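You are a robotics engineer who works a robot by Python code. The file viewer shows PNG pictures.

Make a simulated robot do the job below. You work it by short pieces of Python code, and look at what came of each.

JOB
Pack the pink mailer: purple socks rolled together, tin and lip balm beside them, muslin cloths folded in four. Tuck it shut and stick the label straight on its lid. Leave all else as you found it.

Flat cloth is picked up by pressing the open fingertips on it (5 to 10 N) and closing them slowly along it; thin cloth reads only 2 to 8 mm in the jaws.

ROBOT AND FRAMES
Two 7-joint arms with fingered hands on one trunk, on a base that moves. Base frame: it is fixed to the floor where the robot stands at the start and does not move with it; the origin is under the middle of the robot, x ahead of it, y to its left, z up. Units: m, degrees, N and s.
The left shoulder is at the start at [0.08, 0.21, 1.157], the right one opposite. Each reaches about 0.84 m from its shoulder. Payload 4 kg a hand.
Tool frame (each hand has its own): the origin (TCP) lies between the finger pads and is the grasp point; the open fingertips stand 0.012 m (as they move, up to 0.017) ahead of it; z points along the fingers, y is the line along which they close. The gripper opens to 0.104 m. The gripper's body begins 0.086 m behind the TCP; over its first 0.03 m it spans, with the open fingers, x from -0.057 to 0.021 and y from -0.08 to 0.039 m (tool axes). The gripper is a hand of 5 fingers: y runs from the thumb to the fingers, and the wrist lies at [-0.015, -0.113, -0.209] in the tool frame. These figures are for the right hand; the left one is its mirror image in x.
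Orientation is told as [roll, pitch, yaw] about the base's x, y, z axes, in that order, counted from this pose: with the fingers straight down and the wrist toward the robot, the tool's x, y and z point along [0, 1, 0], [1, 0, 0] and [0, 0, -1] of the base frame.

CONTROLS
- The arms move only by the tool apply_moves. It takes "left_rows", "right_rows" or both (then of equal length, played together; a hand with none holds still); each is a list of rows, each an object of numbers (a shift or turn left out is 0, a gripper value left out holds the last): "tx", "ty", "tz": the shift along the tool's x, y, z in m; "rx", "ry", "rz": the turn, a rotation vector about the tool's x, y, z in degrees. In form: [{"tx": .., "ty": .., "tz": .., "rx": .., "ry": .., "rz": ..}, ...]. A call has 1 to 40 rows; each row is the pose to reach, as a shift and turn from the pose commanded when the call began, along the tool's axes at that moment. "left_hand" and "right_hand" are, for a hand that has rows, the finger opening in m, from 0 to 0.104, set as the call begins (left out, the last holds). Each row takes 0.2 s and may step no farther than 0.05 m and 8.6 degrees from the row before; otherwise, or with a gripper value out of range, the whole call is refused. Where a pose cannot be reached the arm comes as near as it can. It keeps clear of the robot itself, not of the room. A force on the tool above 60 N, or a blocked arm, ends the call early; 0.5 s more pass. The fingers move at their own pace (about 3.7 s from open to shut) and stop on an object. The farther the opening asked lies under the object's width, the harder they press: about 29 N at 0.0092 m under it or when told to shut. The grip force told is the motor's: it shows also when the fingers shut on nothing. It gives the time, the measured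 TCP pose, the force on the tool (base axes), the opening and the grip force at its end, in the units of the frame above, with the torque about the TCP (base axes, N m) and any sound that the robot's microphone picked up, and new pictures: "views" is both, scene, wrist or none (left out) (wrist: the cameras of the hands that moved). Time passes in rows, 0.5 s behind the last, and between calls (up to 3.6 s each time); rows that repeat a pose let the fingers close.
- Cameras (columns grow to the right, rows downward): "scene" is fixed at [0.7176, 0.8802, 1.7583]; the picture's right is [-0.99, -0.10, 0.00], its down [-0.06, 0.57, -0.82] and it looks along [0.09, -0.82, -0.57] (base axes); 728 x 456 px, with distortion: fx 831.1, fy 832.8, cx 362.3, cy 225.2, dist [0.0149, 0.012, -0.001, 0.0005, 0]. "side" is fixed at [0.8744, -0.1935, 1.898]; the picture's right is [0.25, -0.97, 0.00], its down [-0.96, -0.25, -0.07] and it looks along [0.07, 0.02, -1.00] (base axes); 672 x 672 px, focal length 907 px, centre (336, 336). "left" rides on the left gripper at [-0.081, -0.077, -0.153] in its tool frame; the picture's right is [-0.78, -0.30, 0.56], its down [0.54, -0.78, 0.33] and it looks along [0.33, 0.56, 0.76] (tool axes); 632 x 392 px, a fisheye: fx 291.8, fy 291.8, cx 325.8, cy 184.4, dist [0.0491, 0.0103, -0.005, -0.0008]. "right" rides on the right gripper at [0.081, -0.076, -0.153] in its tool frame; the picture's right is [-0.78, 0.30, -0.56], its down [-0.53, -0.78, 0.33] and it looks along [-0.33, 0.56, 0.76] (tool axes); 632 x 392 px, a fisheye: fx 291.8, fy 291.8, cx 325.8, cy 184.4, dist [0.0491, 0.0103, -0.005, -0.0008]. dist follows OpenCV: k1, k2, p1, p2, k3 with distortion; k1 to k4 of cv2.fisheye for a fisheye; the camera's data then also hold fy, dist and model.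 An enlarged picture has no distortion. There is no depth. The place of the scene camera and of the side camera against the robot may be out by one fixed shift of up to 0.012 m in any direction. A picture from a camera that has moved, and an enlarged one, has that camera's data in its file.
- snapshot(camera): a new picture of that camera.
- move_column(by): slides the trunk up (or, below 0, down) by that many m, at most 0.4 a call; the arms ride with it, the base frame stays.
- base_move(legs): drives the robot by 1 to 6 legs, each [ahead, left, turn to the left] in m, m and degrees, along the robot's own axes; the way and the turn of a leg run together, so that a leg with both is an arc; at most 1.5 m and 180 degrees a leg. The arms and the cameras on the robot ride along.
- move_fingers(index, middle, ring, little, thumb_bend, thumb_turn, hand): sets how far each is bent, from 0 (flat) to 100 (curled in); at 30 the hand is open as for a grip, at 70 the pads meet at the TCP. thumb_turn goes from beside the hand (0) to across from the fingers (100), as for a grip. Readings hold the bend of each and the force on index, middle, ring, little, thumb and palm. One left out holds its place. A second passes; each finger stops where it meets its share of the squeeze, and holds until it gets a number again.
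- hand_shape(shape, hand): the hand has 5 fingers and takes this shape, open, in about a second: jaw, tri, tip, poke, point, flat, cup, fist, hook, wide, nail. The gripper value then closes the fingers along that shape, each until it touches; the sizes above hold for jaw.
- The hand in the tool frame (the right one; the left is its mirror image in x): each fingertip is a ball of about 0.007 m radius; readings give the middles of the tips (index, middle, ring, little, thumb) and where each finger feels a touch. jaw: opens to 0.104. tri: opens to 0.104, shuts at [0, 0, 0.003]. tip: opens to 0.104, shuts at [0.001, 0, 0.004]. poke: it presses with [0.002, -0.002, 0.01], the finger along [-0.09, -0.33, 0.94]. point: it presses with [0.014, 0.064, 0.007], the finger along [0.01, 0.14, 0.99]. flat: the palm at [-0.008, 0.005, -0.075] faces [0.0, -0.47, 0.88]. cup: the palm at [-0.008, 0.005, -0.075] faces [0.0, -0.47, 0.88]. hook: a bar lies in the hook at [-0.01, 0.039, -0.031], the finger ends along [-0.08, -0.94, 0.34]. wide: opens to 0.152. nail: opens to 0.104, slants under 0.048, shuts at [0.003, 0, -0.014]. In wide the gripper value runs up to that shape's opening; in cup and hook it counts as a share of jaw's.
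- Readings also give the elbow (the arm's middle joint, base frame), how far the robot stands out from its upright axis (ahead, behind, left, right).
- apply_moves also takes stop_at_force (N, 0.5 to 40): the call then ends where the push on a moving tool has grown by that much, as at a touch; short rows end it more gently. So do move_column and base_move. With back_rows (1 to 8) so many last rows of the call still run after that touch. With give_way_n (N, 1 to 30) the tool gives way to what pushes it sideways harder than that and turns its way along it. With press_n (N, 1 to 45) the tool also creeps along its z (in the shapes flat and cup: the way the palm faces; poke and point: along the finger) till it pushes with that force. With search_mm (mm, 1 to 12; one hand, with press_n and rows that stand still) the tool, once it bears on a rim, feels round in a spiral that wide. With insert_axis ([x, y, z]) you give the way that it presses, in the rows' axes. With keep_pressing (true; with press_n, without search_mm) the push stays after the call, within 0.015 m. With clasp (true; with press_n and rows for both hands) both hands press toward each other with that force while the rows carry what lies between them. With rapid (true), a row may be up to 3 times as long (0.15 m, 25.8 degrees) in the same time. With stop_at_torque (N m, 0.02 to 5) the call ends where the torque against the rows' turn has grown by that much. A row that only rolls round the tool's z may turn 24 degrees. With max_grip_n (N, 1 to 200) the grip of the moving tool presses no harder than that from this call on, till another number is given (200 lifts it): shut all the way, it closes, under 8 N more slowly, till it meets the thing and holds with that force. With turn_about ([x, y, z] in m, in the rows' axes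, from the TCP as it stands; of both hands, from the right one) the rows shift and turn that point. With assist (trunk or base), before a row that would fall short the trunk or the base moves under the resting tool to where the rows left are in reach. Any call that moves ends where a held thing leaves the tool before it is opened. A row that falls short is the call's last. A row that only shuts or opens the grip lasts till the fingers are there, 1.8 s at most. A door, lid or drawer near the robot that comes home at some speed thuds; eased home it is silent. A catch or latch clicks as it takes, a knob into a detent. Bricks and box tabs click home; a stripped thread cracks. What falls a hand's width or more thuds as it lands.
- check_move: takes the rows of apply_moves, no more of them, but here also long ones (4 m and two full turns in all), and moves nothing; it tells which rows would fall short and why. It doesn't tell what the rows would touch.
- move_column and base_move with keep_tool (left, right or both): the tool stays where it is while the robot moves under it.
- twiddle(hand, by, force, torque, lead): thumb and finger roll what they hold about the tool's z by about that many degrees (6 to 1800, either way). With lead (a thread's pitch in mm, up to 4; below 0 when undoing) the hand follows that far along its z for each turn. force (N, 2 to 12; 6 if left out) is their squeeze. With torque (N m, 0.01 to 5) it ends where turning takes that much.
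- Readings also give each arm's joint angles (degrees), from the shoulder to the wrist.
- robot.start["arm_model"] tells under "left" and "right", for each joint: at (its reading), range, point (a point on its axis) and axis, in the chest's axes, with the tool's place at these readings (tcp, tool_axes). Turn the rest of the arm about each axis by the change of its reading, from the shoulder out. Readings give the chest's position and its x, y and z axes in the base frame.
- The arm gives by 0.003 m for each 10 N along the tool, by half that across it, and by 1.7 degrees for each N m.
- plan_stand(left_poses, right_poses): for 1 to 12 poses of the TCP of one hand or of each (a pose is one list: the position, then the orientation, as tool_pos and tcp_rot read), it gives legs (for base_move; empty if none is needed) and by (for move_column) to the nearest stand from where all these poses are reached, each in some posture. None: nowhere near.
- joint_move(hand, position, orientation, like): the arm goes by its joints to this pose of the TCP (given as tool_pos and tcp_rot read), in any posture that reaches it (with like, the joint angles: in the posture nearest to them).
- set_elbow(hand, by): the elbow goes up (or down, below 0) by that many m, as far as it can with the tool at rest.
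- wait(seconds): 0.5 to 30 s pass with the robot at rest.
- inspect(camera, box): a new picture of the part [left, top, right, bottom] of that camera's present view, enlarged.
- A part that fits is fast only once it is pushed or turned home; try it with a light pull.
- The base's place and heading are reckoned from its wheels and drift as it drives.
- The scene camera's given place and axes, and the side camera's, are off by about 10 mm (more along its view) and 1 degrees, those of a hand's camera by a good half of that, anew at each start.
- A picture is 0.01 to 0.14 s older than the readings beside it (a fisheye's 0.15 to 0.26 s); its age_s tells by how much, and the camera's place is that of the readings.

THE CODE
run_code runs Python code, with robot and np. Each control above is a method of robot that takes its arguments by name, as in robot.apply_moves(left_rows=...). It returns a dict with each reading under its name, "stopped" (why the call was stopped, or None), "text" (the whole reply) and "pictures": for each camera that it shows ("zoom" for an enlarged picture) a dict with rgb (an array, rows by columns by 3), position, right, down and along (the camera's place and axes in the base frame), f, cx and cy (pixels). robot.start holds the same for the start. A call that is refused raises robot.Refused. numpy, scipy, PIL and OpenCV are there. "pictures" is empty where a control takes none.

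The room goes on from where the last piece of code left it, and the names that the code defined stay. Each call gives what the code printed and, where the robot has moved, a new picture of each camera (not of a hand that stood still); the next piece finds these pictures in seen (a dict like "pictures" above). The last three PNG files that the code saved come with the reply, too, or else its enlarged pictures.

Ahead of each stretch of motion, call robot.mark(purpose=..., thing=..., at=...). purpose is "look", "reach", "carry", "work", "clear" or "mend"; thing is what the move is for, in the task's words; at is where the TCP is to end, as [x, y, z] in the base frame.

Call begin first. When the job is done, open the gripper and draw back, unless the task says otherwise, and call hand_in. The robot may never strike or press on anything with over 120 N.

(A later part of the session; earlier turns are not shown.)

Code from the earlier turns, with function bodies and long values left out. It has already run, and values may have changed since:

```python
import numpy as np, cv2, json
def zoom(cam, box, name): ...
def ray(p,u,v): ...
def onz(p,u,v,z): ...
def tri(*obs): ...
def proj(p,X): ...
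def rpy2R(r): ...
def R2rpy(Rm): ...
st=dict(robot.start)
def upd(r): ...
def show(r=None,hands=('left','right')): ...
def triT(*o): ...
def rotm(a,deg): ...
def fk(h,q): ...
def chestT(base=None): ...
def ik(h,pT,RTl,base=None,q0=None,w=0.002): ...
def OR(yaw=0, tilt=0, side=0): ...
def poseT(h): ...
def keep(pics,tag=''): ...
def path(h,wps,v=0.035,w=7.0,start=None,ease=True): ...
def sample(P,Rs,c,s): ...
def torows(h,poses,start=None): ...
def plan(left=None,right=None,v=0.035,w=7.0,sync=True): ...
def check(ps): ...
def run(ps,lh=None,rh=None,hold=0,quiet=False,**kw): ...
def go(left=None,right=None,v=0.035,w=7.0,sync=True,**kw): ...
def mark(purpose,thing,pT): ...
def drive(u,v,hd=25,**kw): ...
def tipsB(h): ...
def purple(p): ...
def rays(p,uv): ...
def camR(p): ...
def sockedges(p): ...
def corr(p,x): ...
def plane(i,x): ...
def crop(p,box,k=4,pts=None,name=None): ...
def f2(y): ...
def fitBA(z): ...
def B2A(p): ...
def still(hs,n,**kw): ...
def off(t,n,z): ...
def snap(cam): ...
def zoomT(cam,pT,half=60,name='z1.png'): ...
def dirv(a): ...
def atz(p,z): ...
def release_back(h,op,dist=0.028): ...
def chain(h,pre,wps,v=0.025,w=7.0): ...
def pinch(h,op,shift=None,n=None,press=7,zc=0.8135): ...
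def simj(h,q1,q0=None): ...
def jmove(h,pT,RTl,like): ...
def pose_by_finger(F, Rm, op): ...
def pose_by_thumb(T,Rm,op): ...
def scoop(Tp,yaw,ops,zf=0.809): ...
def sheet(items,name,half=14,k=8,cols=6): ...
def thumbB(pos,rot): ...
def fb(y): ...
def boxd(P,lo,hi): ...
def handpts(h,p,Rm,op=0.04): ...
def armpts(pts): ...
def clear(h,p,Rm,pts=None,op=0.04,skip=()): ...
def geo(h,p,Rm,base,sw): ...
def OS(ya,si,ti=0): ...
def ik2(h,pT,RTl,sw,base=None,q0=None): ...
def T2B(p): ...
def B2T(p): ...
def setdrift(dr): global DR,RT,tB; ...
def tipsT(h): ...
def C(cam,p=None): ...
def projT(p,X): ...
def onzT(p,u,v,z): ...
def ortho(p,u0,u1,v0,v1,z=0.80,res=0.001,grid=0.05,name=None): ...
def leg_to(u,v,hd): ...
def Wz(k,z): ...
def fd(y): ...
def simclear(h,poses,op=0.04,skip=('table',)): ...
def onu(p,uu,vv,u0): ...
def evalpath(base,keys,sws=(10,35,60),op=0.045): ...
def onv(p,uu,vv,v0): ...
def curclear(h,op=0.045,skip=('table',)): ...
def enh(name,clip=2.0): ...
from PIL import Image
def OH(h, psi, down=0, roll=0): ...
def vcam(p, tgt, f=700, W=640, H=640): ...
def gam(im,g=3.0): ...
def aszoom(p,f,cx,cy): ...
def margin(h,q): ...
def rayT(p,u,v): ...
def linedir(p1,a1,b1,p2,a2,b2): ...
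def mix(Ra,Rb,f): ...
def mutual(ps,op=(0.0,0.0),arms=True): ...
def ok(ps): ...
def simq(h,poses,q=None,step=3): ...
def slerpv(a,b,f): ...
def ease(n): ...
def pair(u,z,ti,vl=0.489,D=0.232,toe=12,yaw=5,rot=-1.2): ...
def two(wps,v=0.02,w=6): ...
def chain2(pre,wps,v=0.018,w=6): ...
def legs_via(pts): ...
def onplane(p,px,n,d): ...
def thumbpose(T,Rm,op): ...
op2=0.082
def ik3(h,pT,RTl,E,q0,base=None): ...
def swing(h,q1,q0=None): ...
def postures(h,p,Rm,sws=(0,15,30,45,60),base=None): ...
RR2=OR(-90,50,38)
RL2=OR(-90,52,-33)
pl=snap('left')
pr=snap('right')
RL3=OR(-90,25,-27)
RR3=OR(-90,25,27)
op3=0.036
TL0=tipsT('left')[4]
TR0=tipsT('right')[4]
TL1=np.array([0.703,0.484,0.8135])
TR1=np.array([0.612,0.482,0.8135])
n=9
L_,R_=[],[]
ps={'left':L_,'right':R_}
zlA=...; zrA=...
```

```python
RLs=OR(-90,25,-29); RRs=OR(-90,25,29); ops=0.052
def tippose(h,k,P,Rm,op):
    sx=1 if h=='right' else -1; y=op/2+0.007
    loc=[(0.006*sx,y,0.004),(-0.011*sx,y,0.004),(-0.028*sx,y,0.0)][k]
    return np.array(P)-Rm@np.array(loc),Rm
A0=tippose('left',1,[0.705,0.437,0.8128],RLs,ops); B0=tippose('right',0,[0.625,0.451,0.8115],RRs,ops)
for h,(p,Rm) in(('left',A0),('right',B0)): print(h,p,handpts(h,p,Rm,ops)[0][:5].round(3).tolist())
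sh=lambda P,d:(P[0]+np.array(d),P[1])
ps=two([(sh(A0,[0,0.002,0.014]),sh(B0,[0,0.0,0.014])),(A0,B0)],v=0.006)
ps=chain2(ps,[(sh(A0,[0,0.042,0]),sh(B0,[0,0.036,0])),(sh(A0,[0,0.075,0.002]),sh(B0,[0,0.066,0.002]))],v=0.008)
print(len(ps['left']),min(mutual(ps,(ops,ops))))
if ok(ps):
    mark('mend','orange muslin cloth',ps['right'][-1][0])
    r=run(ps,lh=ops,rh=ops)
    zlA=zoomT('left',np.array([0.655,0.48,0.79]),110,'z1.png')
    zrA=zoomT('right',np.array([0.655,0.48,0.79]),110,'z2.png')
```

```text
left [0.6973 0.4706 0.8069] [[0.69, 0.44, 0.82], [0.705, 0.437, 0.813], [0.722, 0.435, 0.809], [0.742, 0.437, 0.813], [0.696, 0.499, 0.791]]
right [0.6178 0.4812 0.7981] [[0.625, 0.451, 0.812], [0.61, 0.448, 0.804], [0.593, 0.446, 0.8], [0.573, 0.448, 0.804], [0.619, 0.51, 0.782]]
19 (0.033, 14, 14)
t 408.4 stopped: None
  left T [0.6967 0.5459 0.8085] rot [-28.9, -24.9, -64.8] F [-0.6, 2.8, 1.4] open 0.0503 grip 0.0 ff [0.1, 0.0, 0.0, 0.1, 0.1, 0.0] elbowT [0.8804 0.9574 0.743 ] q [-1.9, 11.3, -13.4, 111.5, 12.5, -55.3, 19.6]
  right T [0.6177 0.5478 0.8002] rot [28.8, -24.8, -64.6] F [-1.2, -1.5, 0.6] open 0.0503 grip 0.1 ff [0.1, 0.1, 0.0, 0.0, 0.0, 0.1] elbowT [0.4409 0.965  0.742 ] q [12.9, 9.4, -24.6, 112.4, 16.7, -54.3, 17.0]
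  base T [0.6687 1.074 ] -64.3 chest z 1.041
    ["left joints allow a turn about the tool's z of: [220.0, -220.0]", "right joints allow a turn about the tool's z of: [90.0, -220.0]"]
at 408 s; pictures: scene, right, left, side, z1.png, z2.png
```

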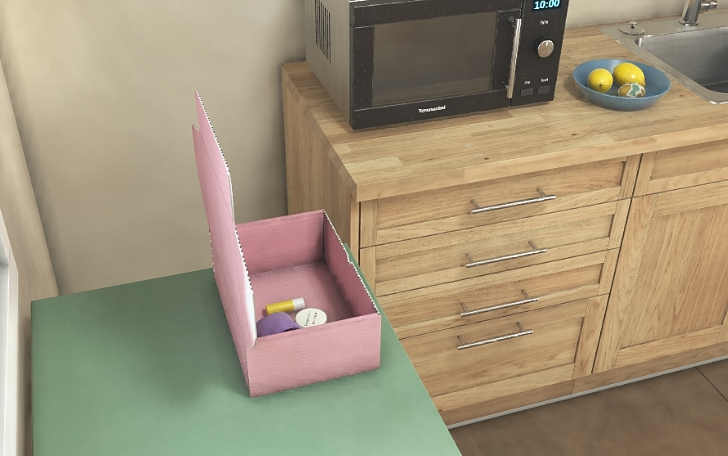

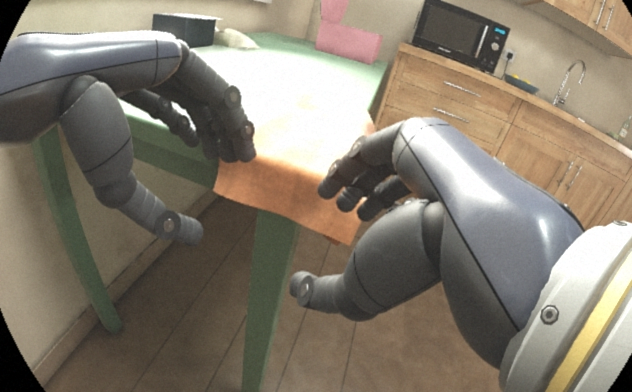

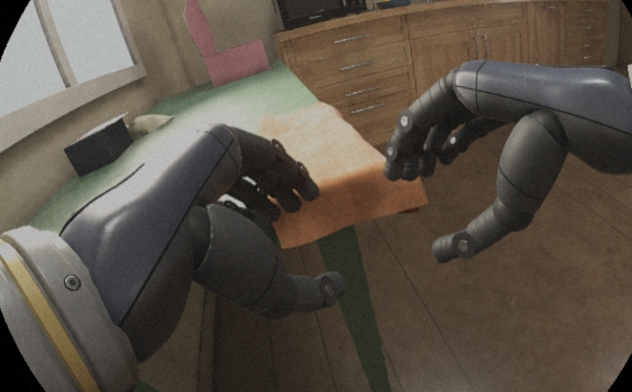

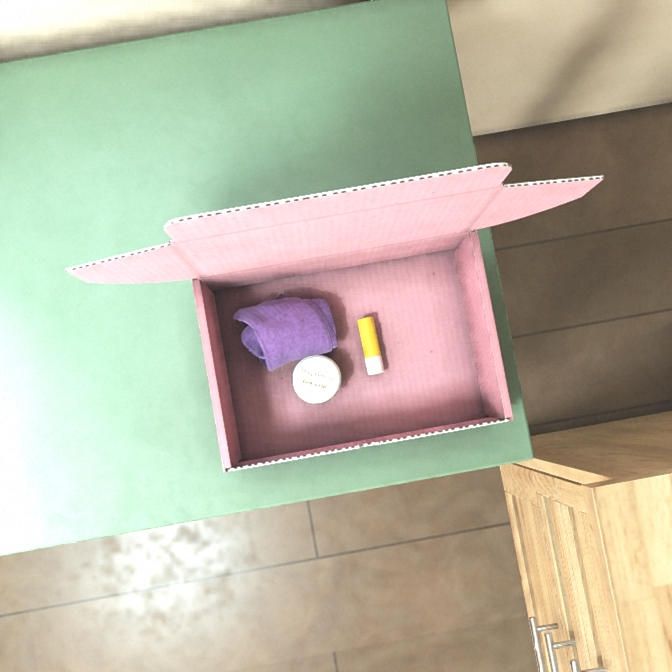

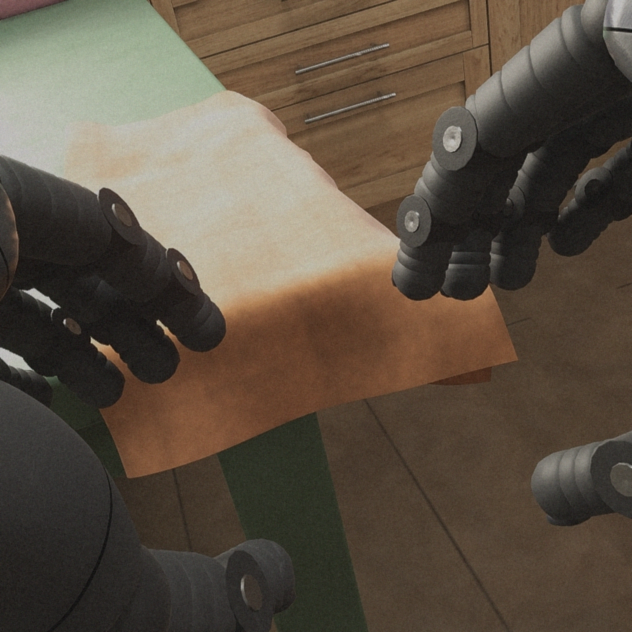

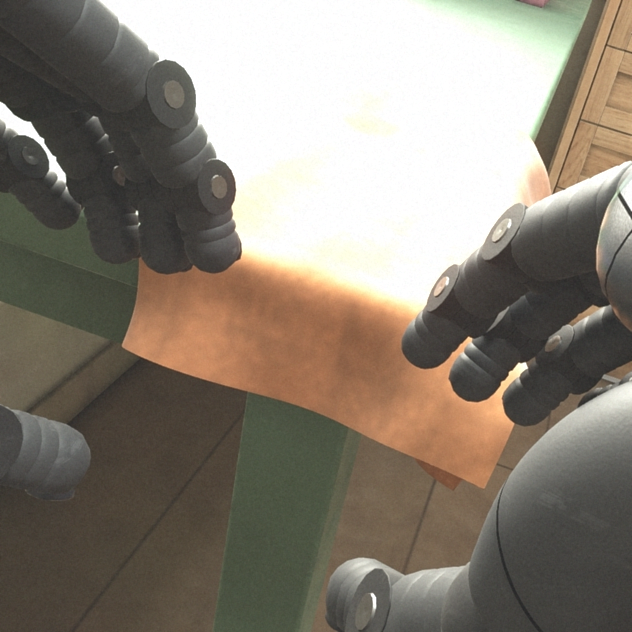

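```python
print('top corner',triT((zlA,518,360),(zrA,486,488))); print('low corner',triT((zlA,490,380),(zrA,454,491)))
print('fold corner',triT((zlA,128,477),(zrA,121,345)))
print('table edge',onzT(zrA,20,198,0.8),onzT(zlA,228,90,0.8),onzT(zrA,534,138,0.8))
print('far end',onzT(zlA,225,91,0.803),onzT(zlA,150,120,0.803),onzT(zlA,88,119,0.806))
a=ortho(zlA,0.53,0.85,0.18,0.56,z=0.803,res=0.0006,grid=0.02,name='o.png')
```

```text
top corner (array([0.59  , 0.5019, 0.7603]), [0.001, 0.001])
low corner (array([0.5992, 0.499 , 0.7526]), [0.0005, 0.0005])
fold corner (array([0.7306, 0.482 , 0.7505]), [0.0007, 0.0007])
table edge [0.7654 0.4868 0.8   ] [0.623  0.2318 0.8   ] [0.613  0.2225 0.8   ]
far end [0.6266 0.2424 0.803 ] [0.6754 0.254  0.803 ] [0.71  0.224 0.806]
at 408 s; pictures: o.png
```

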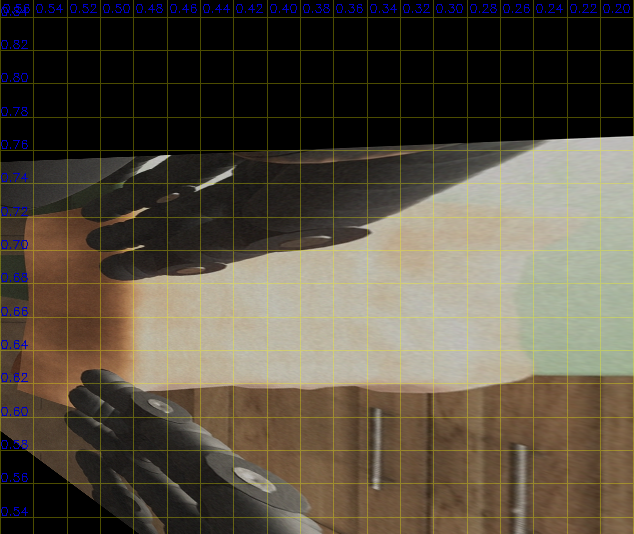

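```python
for zz in (0.74,0.70):
    o1,d1=rayT(zrA,247,395); o2,d2=rayT(zlA,218,455)
    A2=np.array([d1[:2],-d2[:2]]).T; t=np.linalg.solve(A2,(o2-o1)[:2]); print('leg edge',(o1+t[0]*d1),(o2+t[1]*d2)); break
RL2=OR(-90,53,-32); RR2=OR(-90,52,35); op2=0.10
TLs=[[0.712,0.535,0.742],[0.709,0.470,0.735],[0.708,0.484,0.746],[0.707,0.499,0.763],[0.706,0.505,0.785],[0.706,0.503,0.797]]
TRs=[[0.605,0.545,0.744],[0.614,0.478,0.737],[0.612,0.490,0.749],[0.610,0.501,0.765],[0.609,0.505,0.786],[0.608,0.503,0.797]]
W_=[(thumbpose(a,RL2,op2),thumbpose(b,RR2,op2)) for a,b in zip(TLs,TRs)]
for h,k in(('left',0),('right',1)): print(handpts(h,*W_[1][k],op2)[0][:5].round(3).tolist())
ps=two(W_[:1],v=0.01,w=3.6); n0=len(ps['left'])
ps=chain2(ps,W_[1:2],v=0.014)
ps=chain2(ps,W_[2:],v=0.010)
print(n0,len(ps['left']),min(mutual(ps,(op2,op2))),simq('right',ps['right']),simq('left',ps['left']),ok(ps))
```

```text
leg edge [0.6985 0.4292 0.7042] [0.6985 0.4292 0.6985]
[[0.703, 0.403, 0.828], [0.718, 0.395, 0.823], [0.734, 0.391, 0.819], [0.754, 0.394, 0.822], [0.709, 0.469, 0.736]]
[[0.619, 0.409, 0.829], [0.606, 0.402, 0.823], [0.589, 0.396, 0.819], [0.569, 0.399, 0.821], [0.614, 0.477, 0.738]]
9 24 (0.035, 14, 14) [[14, 9, -24, 111, 19, -51, 14], [17, 4, -24, 107, 32, -36, -4], [19, 2, -23, 100, 62, -25, -36], [19, 4, -23, 94, 84, -23, -59], [17, 12, -24, 86, 89, -20, -62], [15, 15, -24, 82, 91, -19, -63], [17, 13, -24, 89, 79, -20, -51], [17, 13, -23, 93, 68, -22, -39], [16, 14, -22, 95, 63, -24, -33]] [[-2, 11, -13, 110, 13, -52, 18], [1, 6, -13, 106, 22, -34, 4], [5, 4, -15, 99, 50, -20, -27], [6, 5, -16, 93, 80, -16, -58], [5, 13, -16, 84, 86, -15, -63], [5, 16, -15, 81, 88, -15, -64], [4, 13, -15, 88, 72, -16, -48], [1, 12, -12, 94, 56, -18, -33], [0, 13, -10, 95, 51, -20, -27]] True
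at 408 s; pictures: scene, side
```

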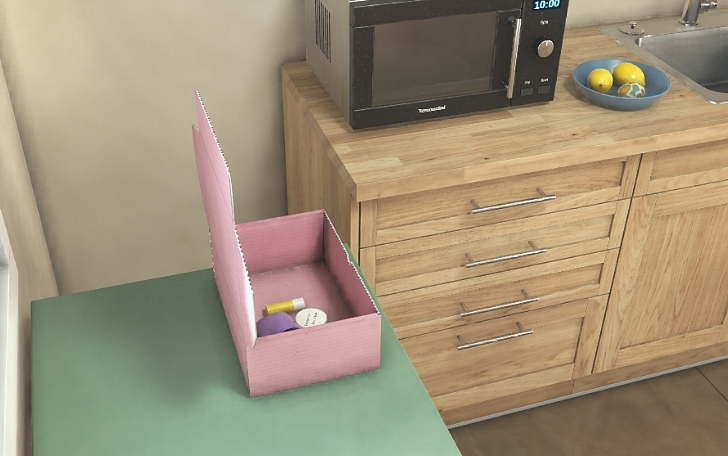

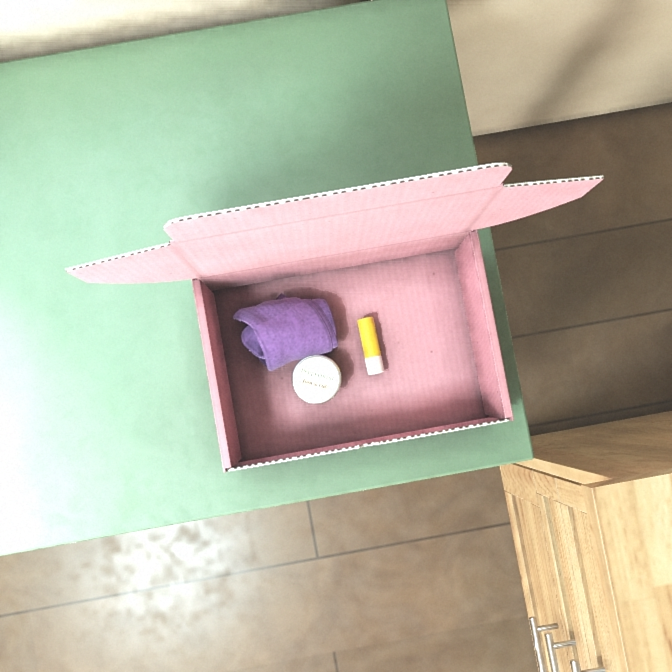

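```python
mark('reach','orange muslin cloth',ps['right'][-1][0])
r=run(ps,lh=op2,rh=op2)
zlA=zoomT('left',np.array([0.655,0.505,0.80]),110,'z1.png')
zrA=zoomT('right',np.array([0.655,0.505,0.80]),110,'z2.png')
print(tipsT('left')[4],tipsT('right')[4])
```

```text
t 413.6 stopped: None
  left T [0.7081 0.4702 0.845 ] rot [-32.3, -53.1, -64.8] F [0.3, 4.0, -1.3] open 0.0967 grip 0.0 ff [0.1, 0.1, 0.0, 0.0, 0.1, 0.0] elbowT [0.8823 0.9499 0.744 ] q [2.2, 12.8, -12.2, 95.7, 51.7, -20.1, -27.2]
  right T [0.6065 0.4686 0.844 ] rot [35.1, -51.7, -65.1] F [-0.1, -0.5, 0.1] open 0.0972 grip 0.0 ff [0.0, 0.0, 0.0, 0.0, 0.1, 0.0] elbowT [0.4347 0.9448 0.745 ] q [16.2, 13.6, -22.5, 95.4, 61.3, -23.5, -31.2]
  base T [0.6687 1.074 ] -64.3 chest z 1.041
    ["left joints allow a turn about the tool's z of: [0.0, 0.0]", "right joints allow a turn about the tool's z of: [0.0, -340.0]"]
[0.7069 0.5041 0.798 ] [0.6081 0.502  0.7976]
at 414 s; pictures: scene, right, left, side, z1.png, z2.png
```

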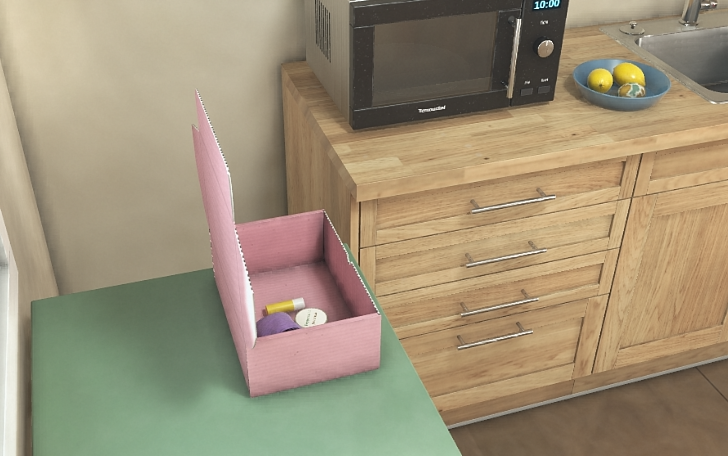

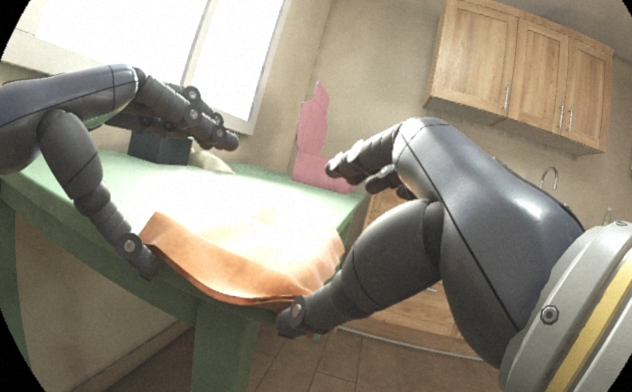

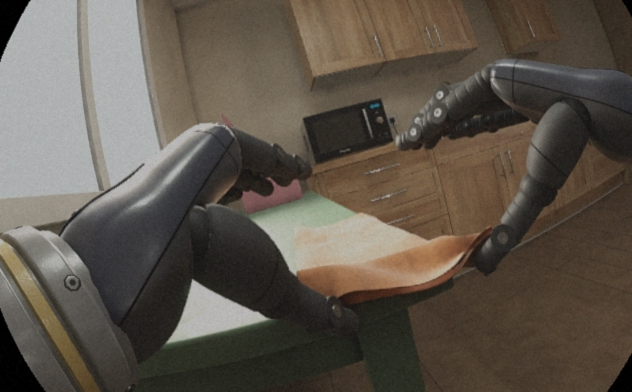

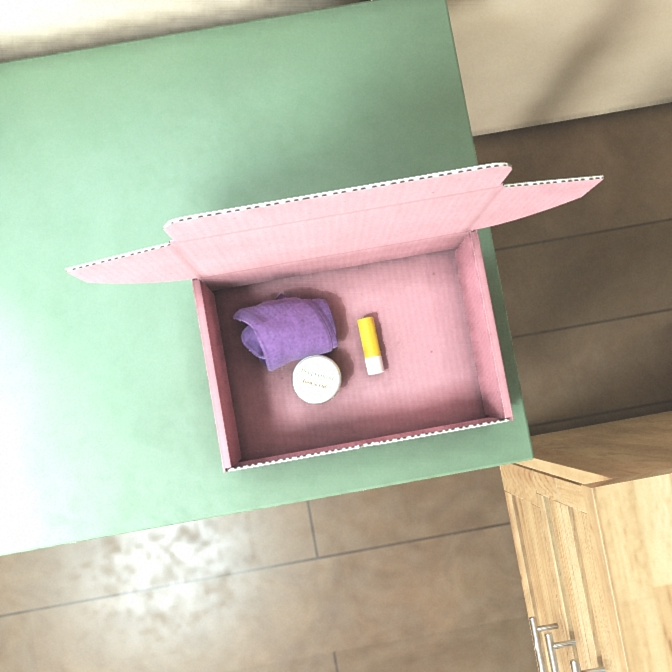

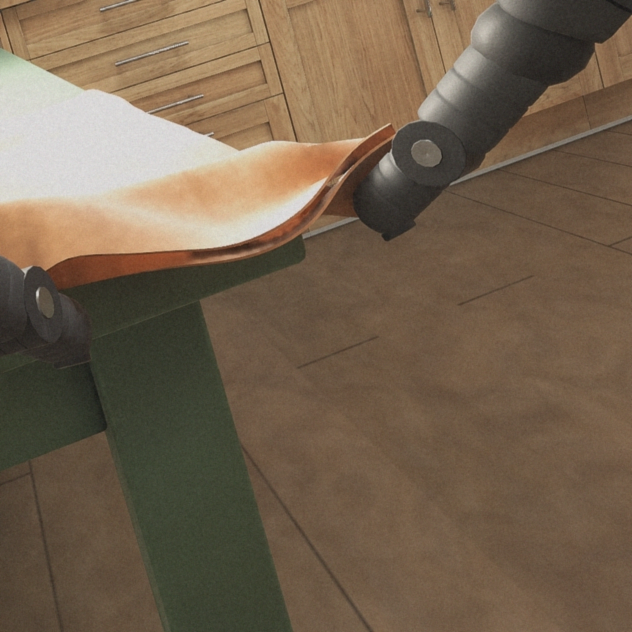

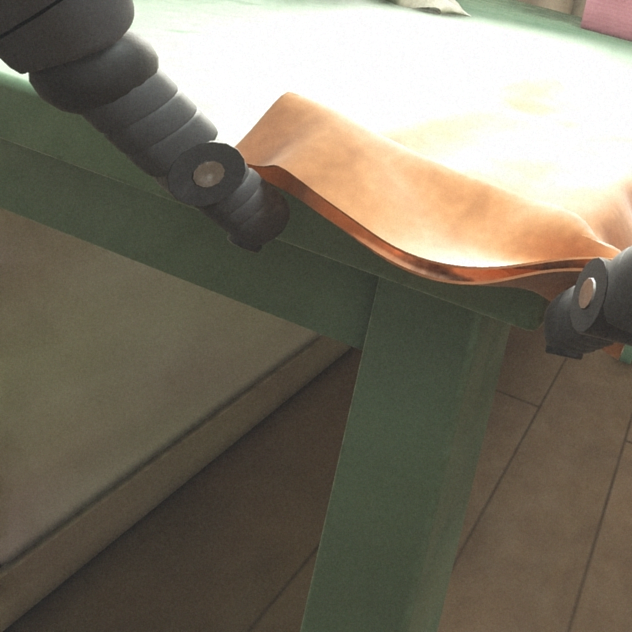

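```python
RL3=OR(-90,58,-32); RR3=OR(-90,57,33); op3=0.038
TL0=tipsT('left')[4]; TR0=tipsT('right')[4]
TL1=np.array([0.707,0.502,0.794]); TR1=np.array([0.609,0.501,0.794])
n=11; L_,R_=[],[]
for i in range(n):
    f=min(1,(i+1)/10.5); o=0.097+(op3-0.097)*f
    L_.append(thumbpose(TL0+(TL1-TL0)*f,mix(RL2,RL3,f),o)); R_.append(thumbpose(TR0+(TR1-TR0)*f,mix(RR2,RR3,f),o))
ps={'left':L_,'right':R_}; print(min(mutual(ps,(0.05,0.05))),simq('left',L_)[-1],simq('right',R_)[-1])
if ok(ps):
    r=run(ps,lh=op3,rh=op3)
    zlA=zoomT('left',np.array([0.655,0.505,0.80]),100,'z1.png')
    zrA=zoomT('right',np.array([0.655,0.505,0.80]),100,'z2.png')
    print(tipsT('left')[[0,4]],tipsT('right')[[0,4]])
```

```text
(0.071, 0, 0) [6, 7, -16, 93, 89, -15, -68] [18, 7, -24, 94, 88, -19, -65]
t 416.1 stopped: None
  left T [0.709  0.4896 0.8178] rot [-31.3, -58.2, -65.4] F [-1.6, 3.8, -1.4] open 0.0377 grip 0.1 ff [0.1, 0.0, 0.1, 0.0, 0.0, 0.1] elbowT [0.8833 0.9826 0.741 ] q [6.8, 6.5, -16.9, 93.7, 89.2, -15.3, -68.7]
  right T [0.6077 0.4886 0.8182] rot [33.1, -57.1, -64.6] F [0.7, -2.3, 1.5] open 0.0378 grip 0.0 ff [0.0, 0.0, 0.0, 0.0, 0.0, 0.0] elbowT [0.4436 0.9803 0.741 ] q [18.0, 6.6, -24.2, 94.3, 88.2, -19.3, -64.9]
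  base T [0.6687 1.074 ] -64.3 chest z 1.041
    ["left joints allow a turn about the tool's z of: [330.0, 0.0]", "right joints allow a turn about the tool's z of: [0.0, -330.0]"]
[[0.7016 0.4758 0.8393]
 [0.708  0.5012 0.7942]] [[0.6146 0.4746 0.8401]
 [0.609  0.5011 0.794 ]]
at 416 s; pictures: scene, right, left, side, z1.png, z2.png
```

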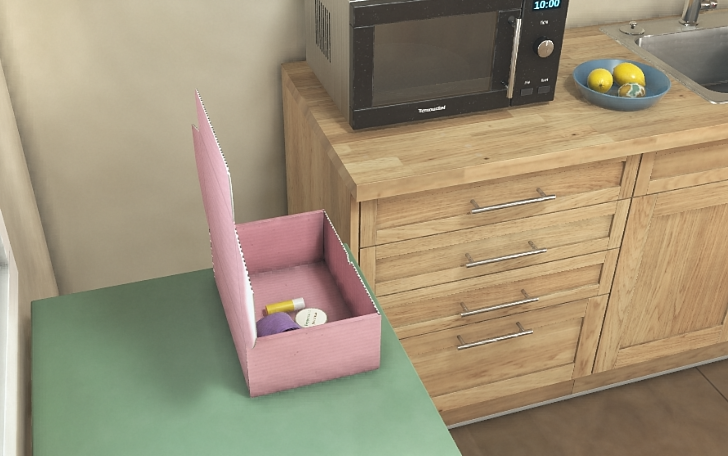

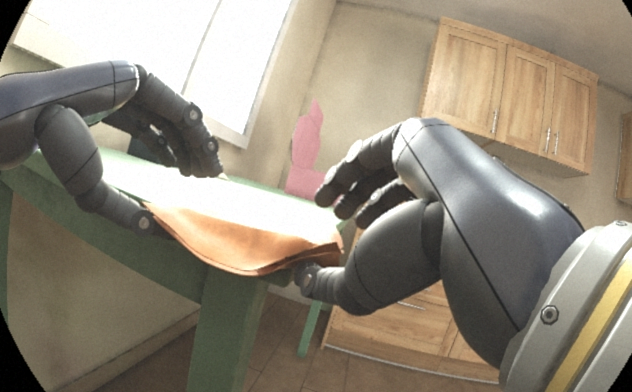

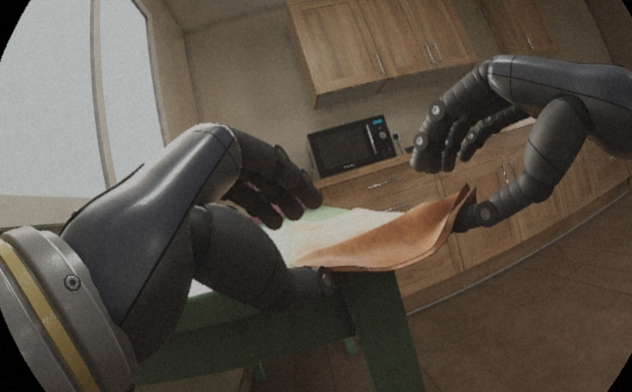

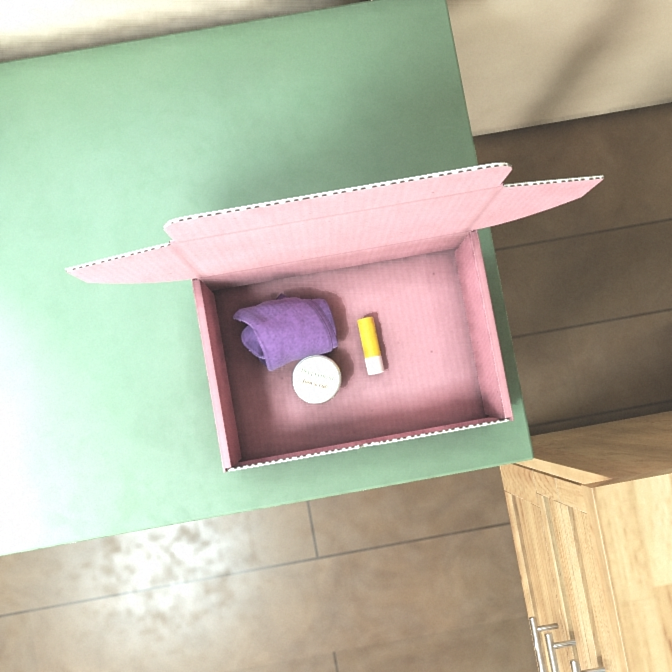

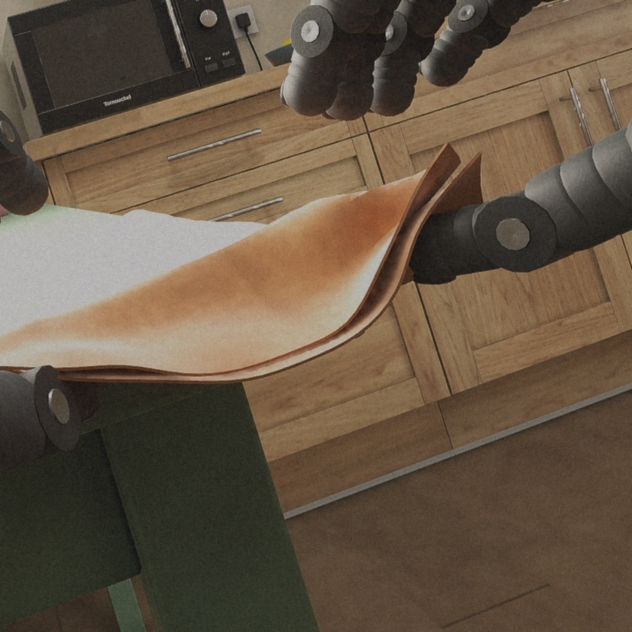

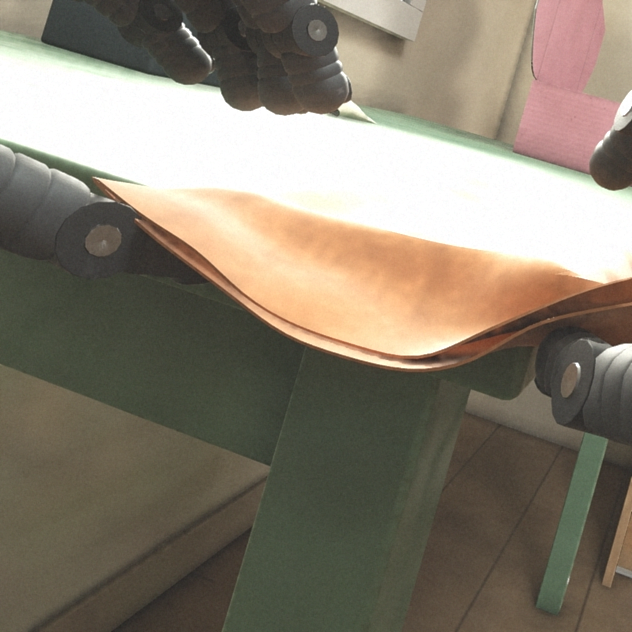

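```python
TL0=tipsT('left')[4]; TR0=tipsT('right')[4]
TL1=np.array([0.708,0.500,0.807]); TR1=np.array([0.610,0.498,0.805])
n=8; L_,R_=[],[]
for i in range(n):
    f=min(1,(i+1)/7); o=op3*(1-f)
    L_.append(thumbpose(TL0+(TL1-TL0)*f**2,RL3,o)); R_.append(thumbpose(TR0+(TR1-TR0)*f**2,RR3,o))
ps={'left':L_,'right':R_}
if ok(ps):
    r=run(ps,lh=0.0,rh=0.0,hold=1,max_grip_n=12)
    zlA=zoomT('left',np.array([0.655,0.505,0.81]),100,'z1.png')
    zrA=zoomT('right',np.array([0.655,0.505,0.81]),100,'z2.png')
    print(st['left_fingertips'],st['right_fingertips'])
```

```text
t 418.4 stopped: None
  left T [0.7094 0.4977 0.8154] rot [-32.2, -58.0, -64.7] F [-0.3, 3.3, -1.2] open 0.0 grip 10.3 ff [0.1, 0.1, 0.0, 0.0, 0.0, 0.0] elbowT [0.8831 0.9915 0.741 ] q [6.8, 4.8, -16.7, 94.8, 90.5, -15.5, -70.0]
  right T [0.6076 0.4958 0.8124] rot [33.1, -57.0, -65.1] F [1.0, -2.0, 1.6] open 0.0 grip 11.6 ff [0.0, 0.0, 0.0, 0.0, 0.1, 0.1] elbowT [0.4465 0.9911 0.741 ] q [17.9, 4.6, -24.0, 95.1, 90.0, -19.0, -67.7]
  base T [0.6687 1.074 ] -64.3 chest z 1.041
    ["left joints allow a turn about the tool's z of: [330.0, 0.0]", "right joints allow a turn about the tool's z of: [0.0, -330.0]"]
[[-0.0072, 0.0044, 0.0046], [0.0107, 0.0045, 0.0048], [0.0269, 0.0003, -0.0001], [0.0416, 0.0012, -0.0123], [-0.0006, -0.0091, 0.0051]] [[0.0082, 0.0028, 0.0036], [-0.0113, 0.0013, 0.004], [-0.0271, -0.0001, 0.0003], [-0.043, 0.0025, -0.0121], [0.0009, -0.0088, 0.004]]
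at 419 s; pictures: scene, right, left, side, z1.png, z2.png
```

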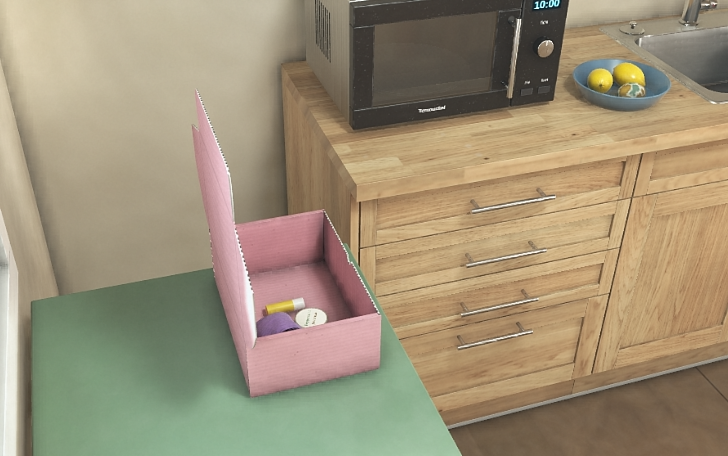

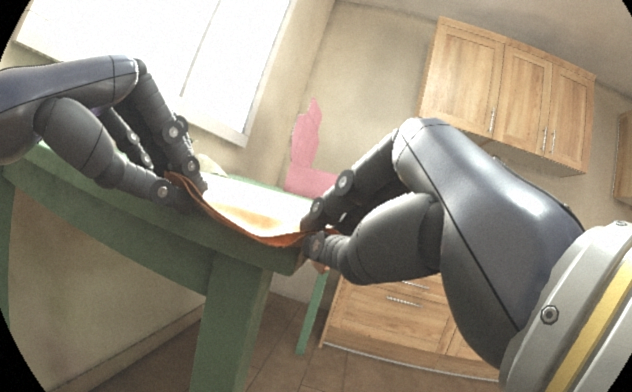

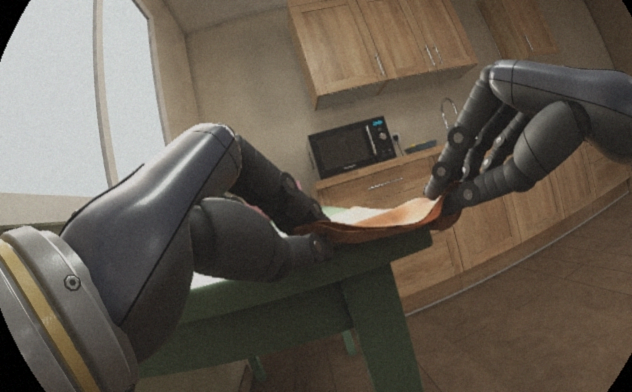

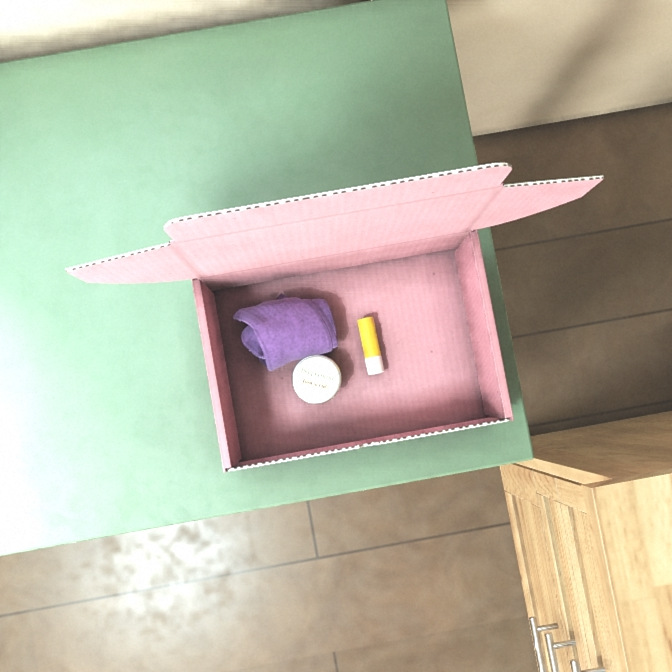

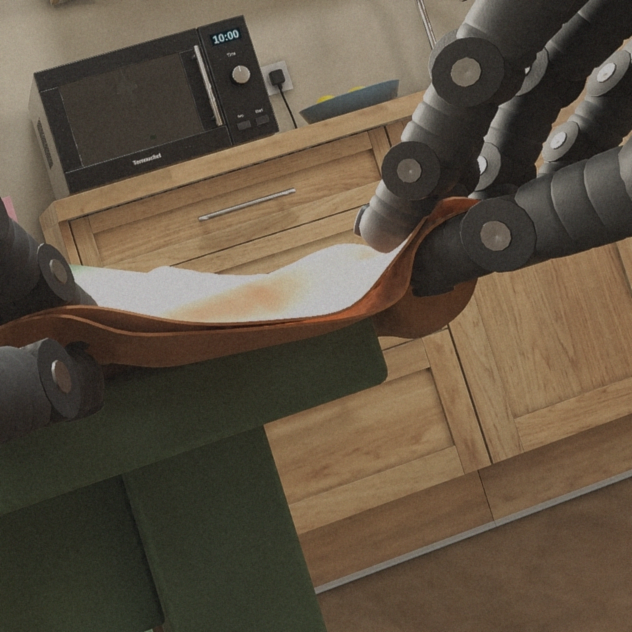

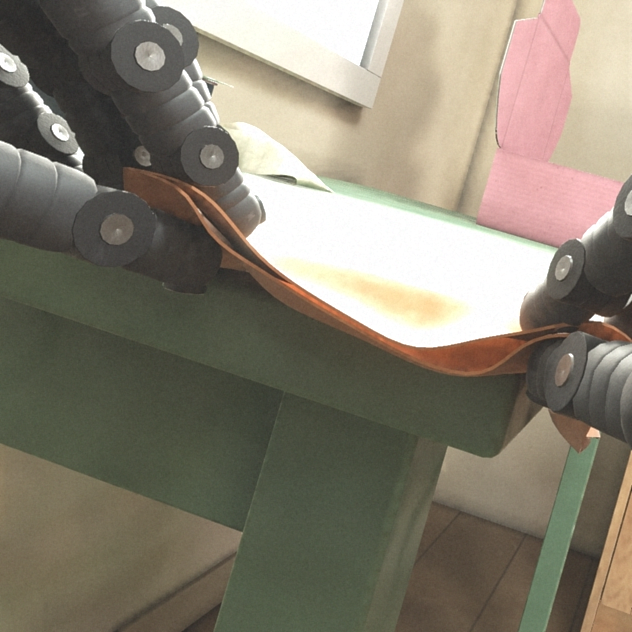

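```python
def pr2(v,z,ti,toe,ul=0.709,ur=0.608): return (np.array([ul,v,z]),OR(-90,ti,-toe)),(np.array([ur,v,z]),OR(-90,ti,toe))
ps=two([pr2(0.485,0.845,48,32),pr2(0.465,0.873,36,30),pr2(0.44,0.89,22,29)],v=0.013,w=5)
print(len(ps['left']),min(mutual(ps)))
if ok(ps):
    mark('work','orange muslin cloth',np.array([0.658,0.265,0.83]))
    r=run(ps)
    zlA=zoomT('left',np.array([0.655,0.40,0.84]),120,'z3.png')
```

```text
10 (0.054, 14, 14)
t 421.4 stopped: None
  left T [0.7089 0.4404 0.8903] rot [-29.0, -22.1, -64.9] F [-0.7, 2.8, -0.7] open 0.0 grip 11.3 ff [0.0, 0.0, 0.0, 0.0, 0.0, 0.0] elbowT [0.8802 0.8183 0.799 ] q [-0.4, 40.1, -10.9, 92.2, 20.0, -67.0, 20.9]
  right T [0.6088 0.4403 0.8916] rot [29.3, -22.1, -64.7] F [-0.7, -0.2, 0.6] open 0.0 grip 12.1 ff [0.0, 0.0, 0.0, 0.1, 0.1, 0.0] elbowT [0.4262 0.8162 0.8   ] q [8.0, 40.5, -18.2, 93.4, 24.2, -66.4, 22.7]
  base T [0.6687 1.074 ] -64.3 chest z 1.0405
    ["left joints allow a turn about the tool's z of: [160.0, -170.0]", "right joints allow a turn about the tool's z of: [180.0, -170.0]"]
at 421 s; pictures: scene, right, left, side, z3.png
```

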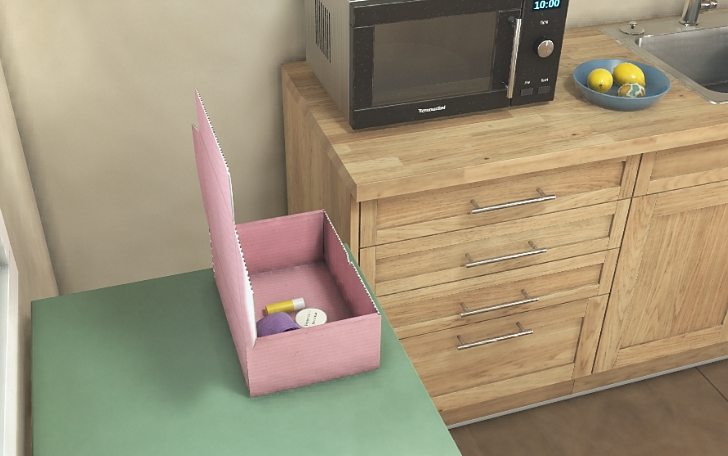

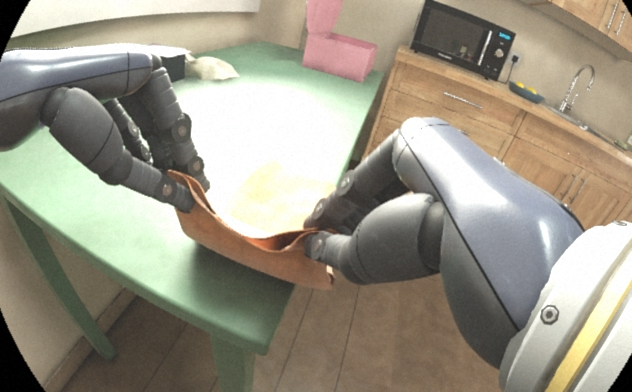

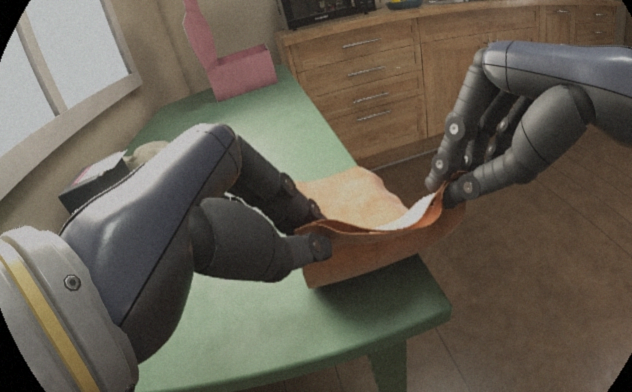

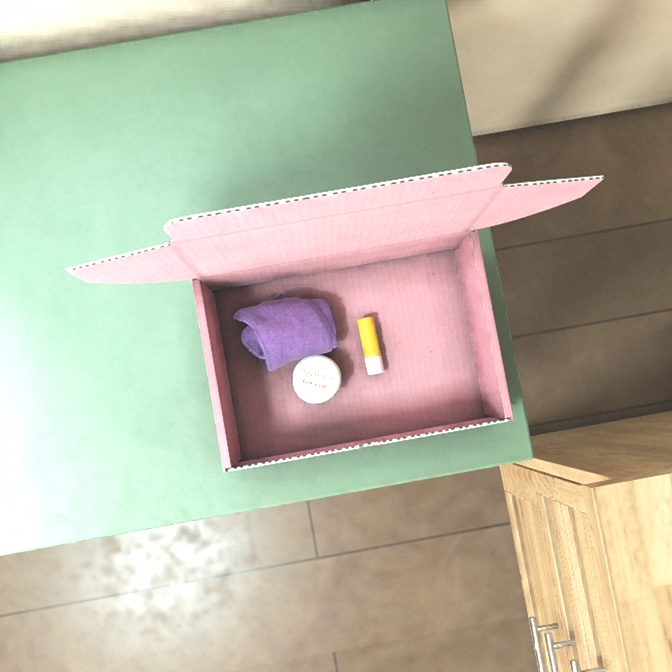

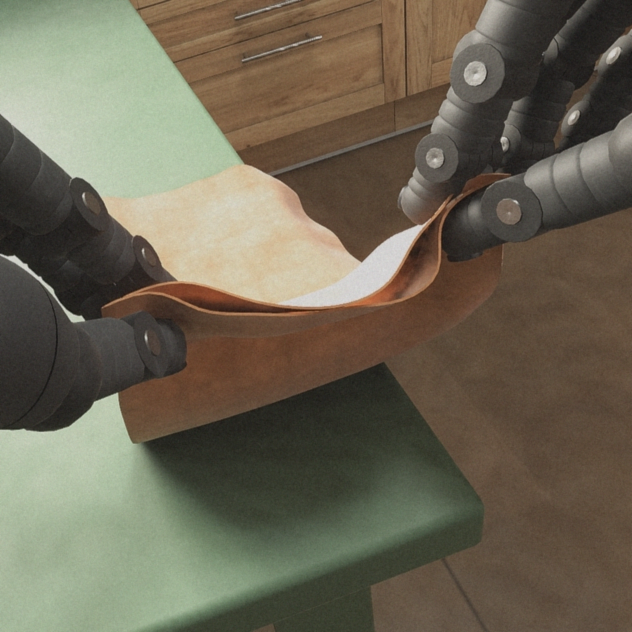

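```python
r=upd(robot.base_move(legs=[[0.11,0,0]])); show(r)
zlA=zoomT('left',np.array([0.655,0.28,0.82]),100,'z1.png')
zrA=zoomT('right',np.array([0.655,0.28,0.82]),100,'z2.png')
a=ortho(zlA,0.55,0.80,0.18,0.42,z=0.803,res=0.0004,grid=0.02); b=ortho(zrA,0.55,0.80,0.18,0.42,z=0.803,res=0.0004,grid=0.02)
Image.fromarray(np.hstack([a,gam(b,3)])).save('o.png')
```

```text
t 423.2 stopped: None
  left T [0.71   0.3308 0.891 ] rot [-29.0, -22.0, -64.9] F [-0.8, 2.3, -0.8] open 0.0 grip 12.6 ff [0.0, 0.1, 0.0, 0.0, 0.0, 0.0] elbowT [0.8815 0.7083 0.799 ] q [-0.4, 40.2, -10.9, 92.2, 20.0, -67.1, 20.9]
  right T [0.6094 0.3307 0.8913] rot [29.3, -22.3, -64.7] F [-1.1, -0.5, 0.3] open 0.0 grip 11.8 ff [0.1, 0.0, 0.0, 0.1, 0.1, 0.0] elbowT [0.4266 0.7066 0.799 ] q [8.1, 40.3, -18.2, 93.5, 24.3, -66.2, 22.6]
  base T [0.6641 0.9626] -64.6 chest z 1.0405
at 423 s; pictures: scene, right, left, side, z1.png, z2.png, o.png
```

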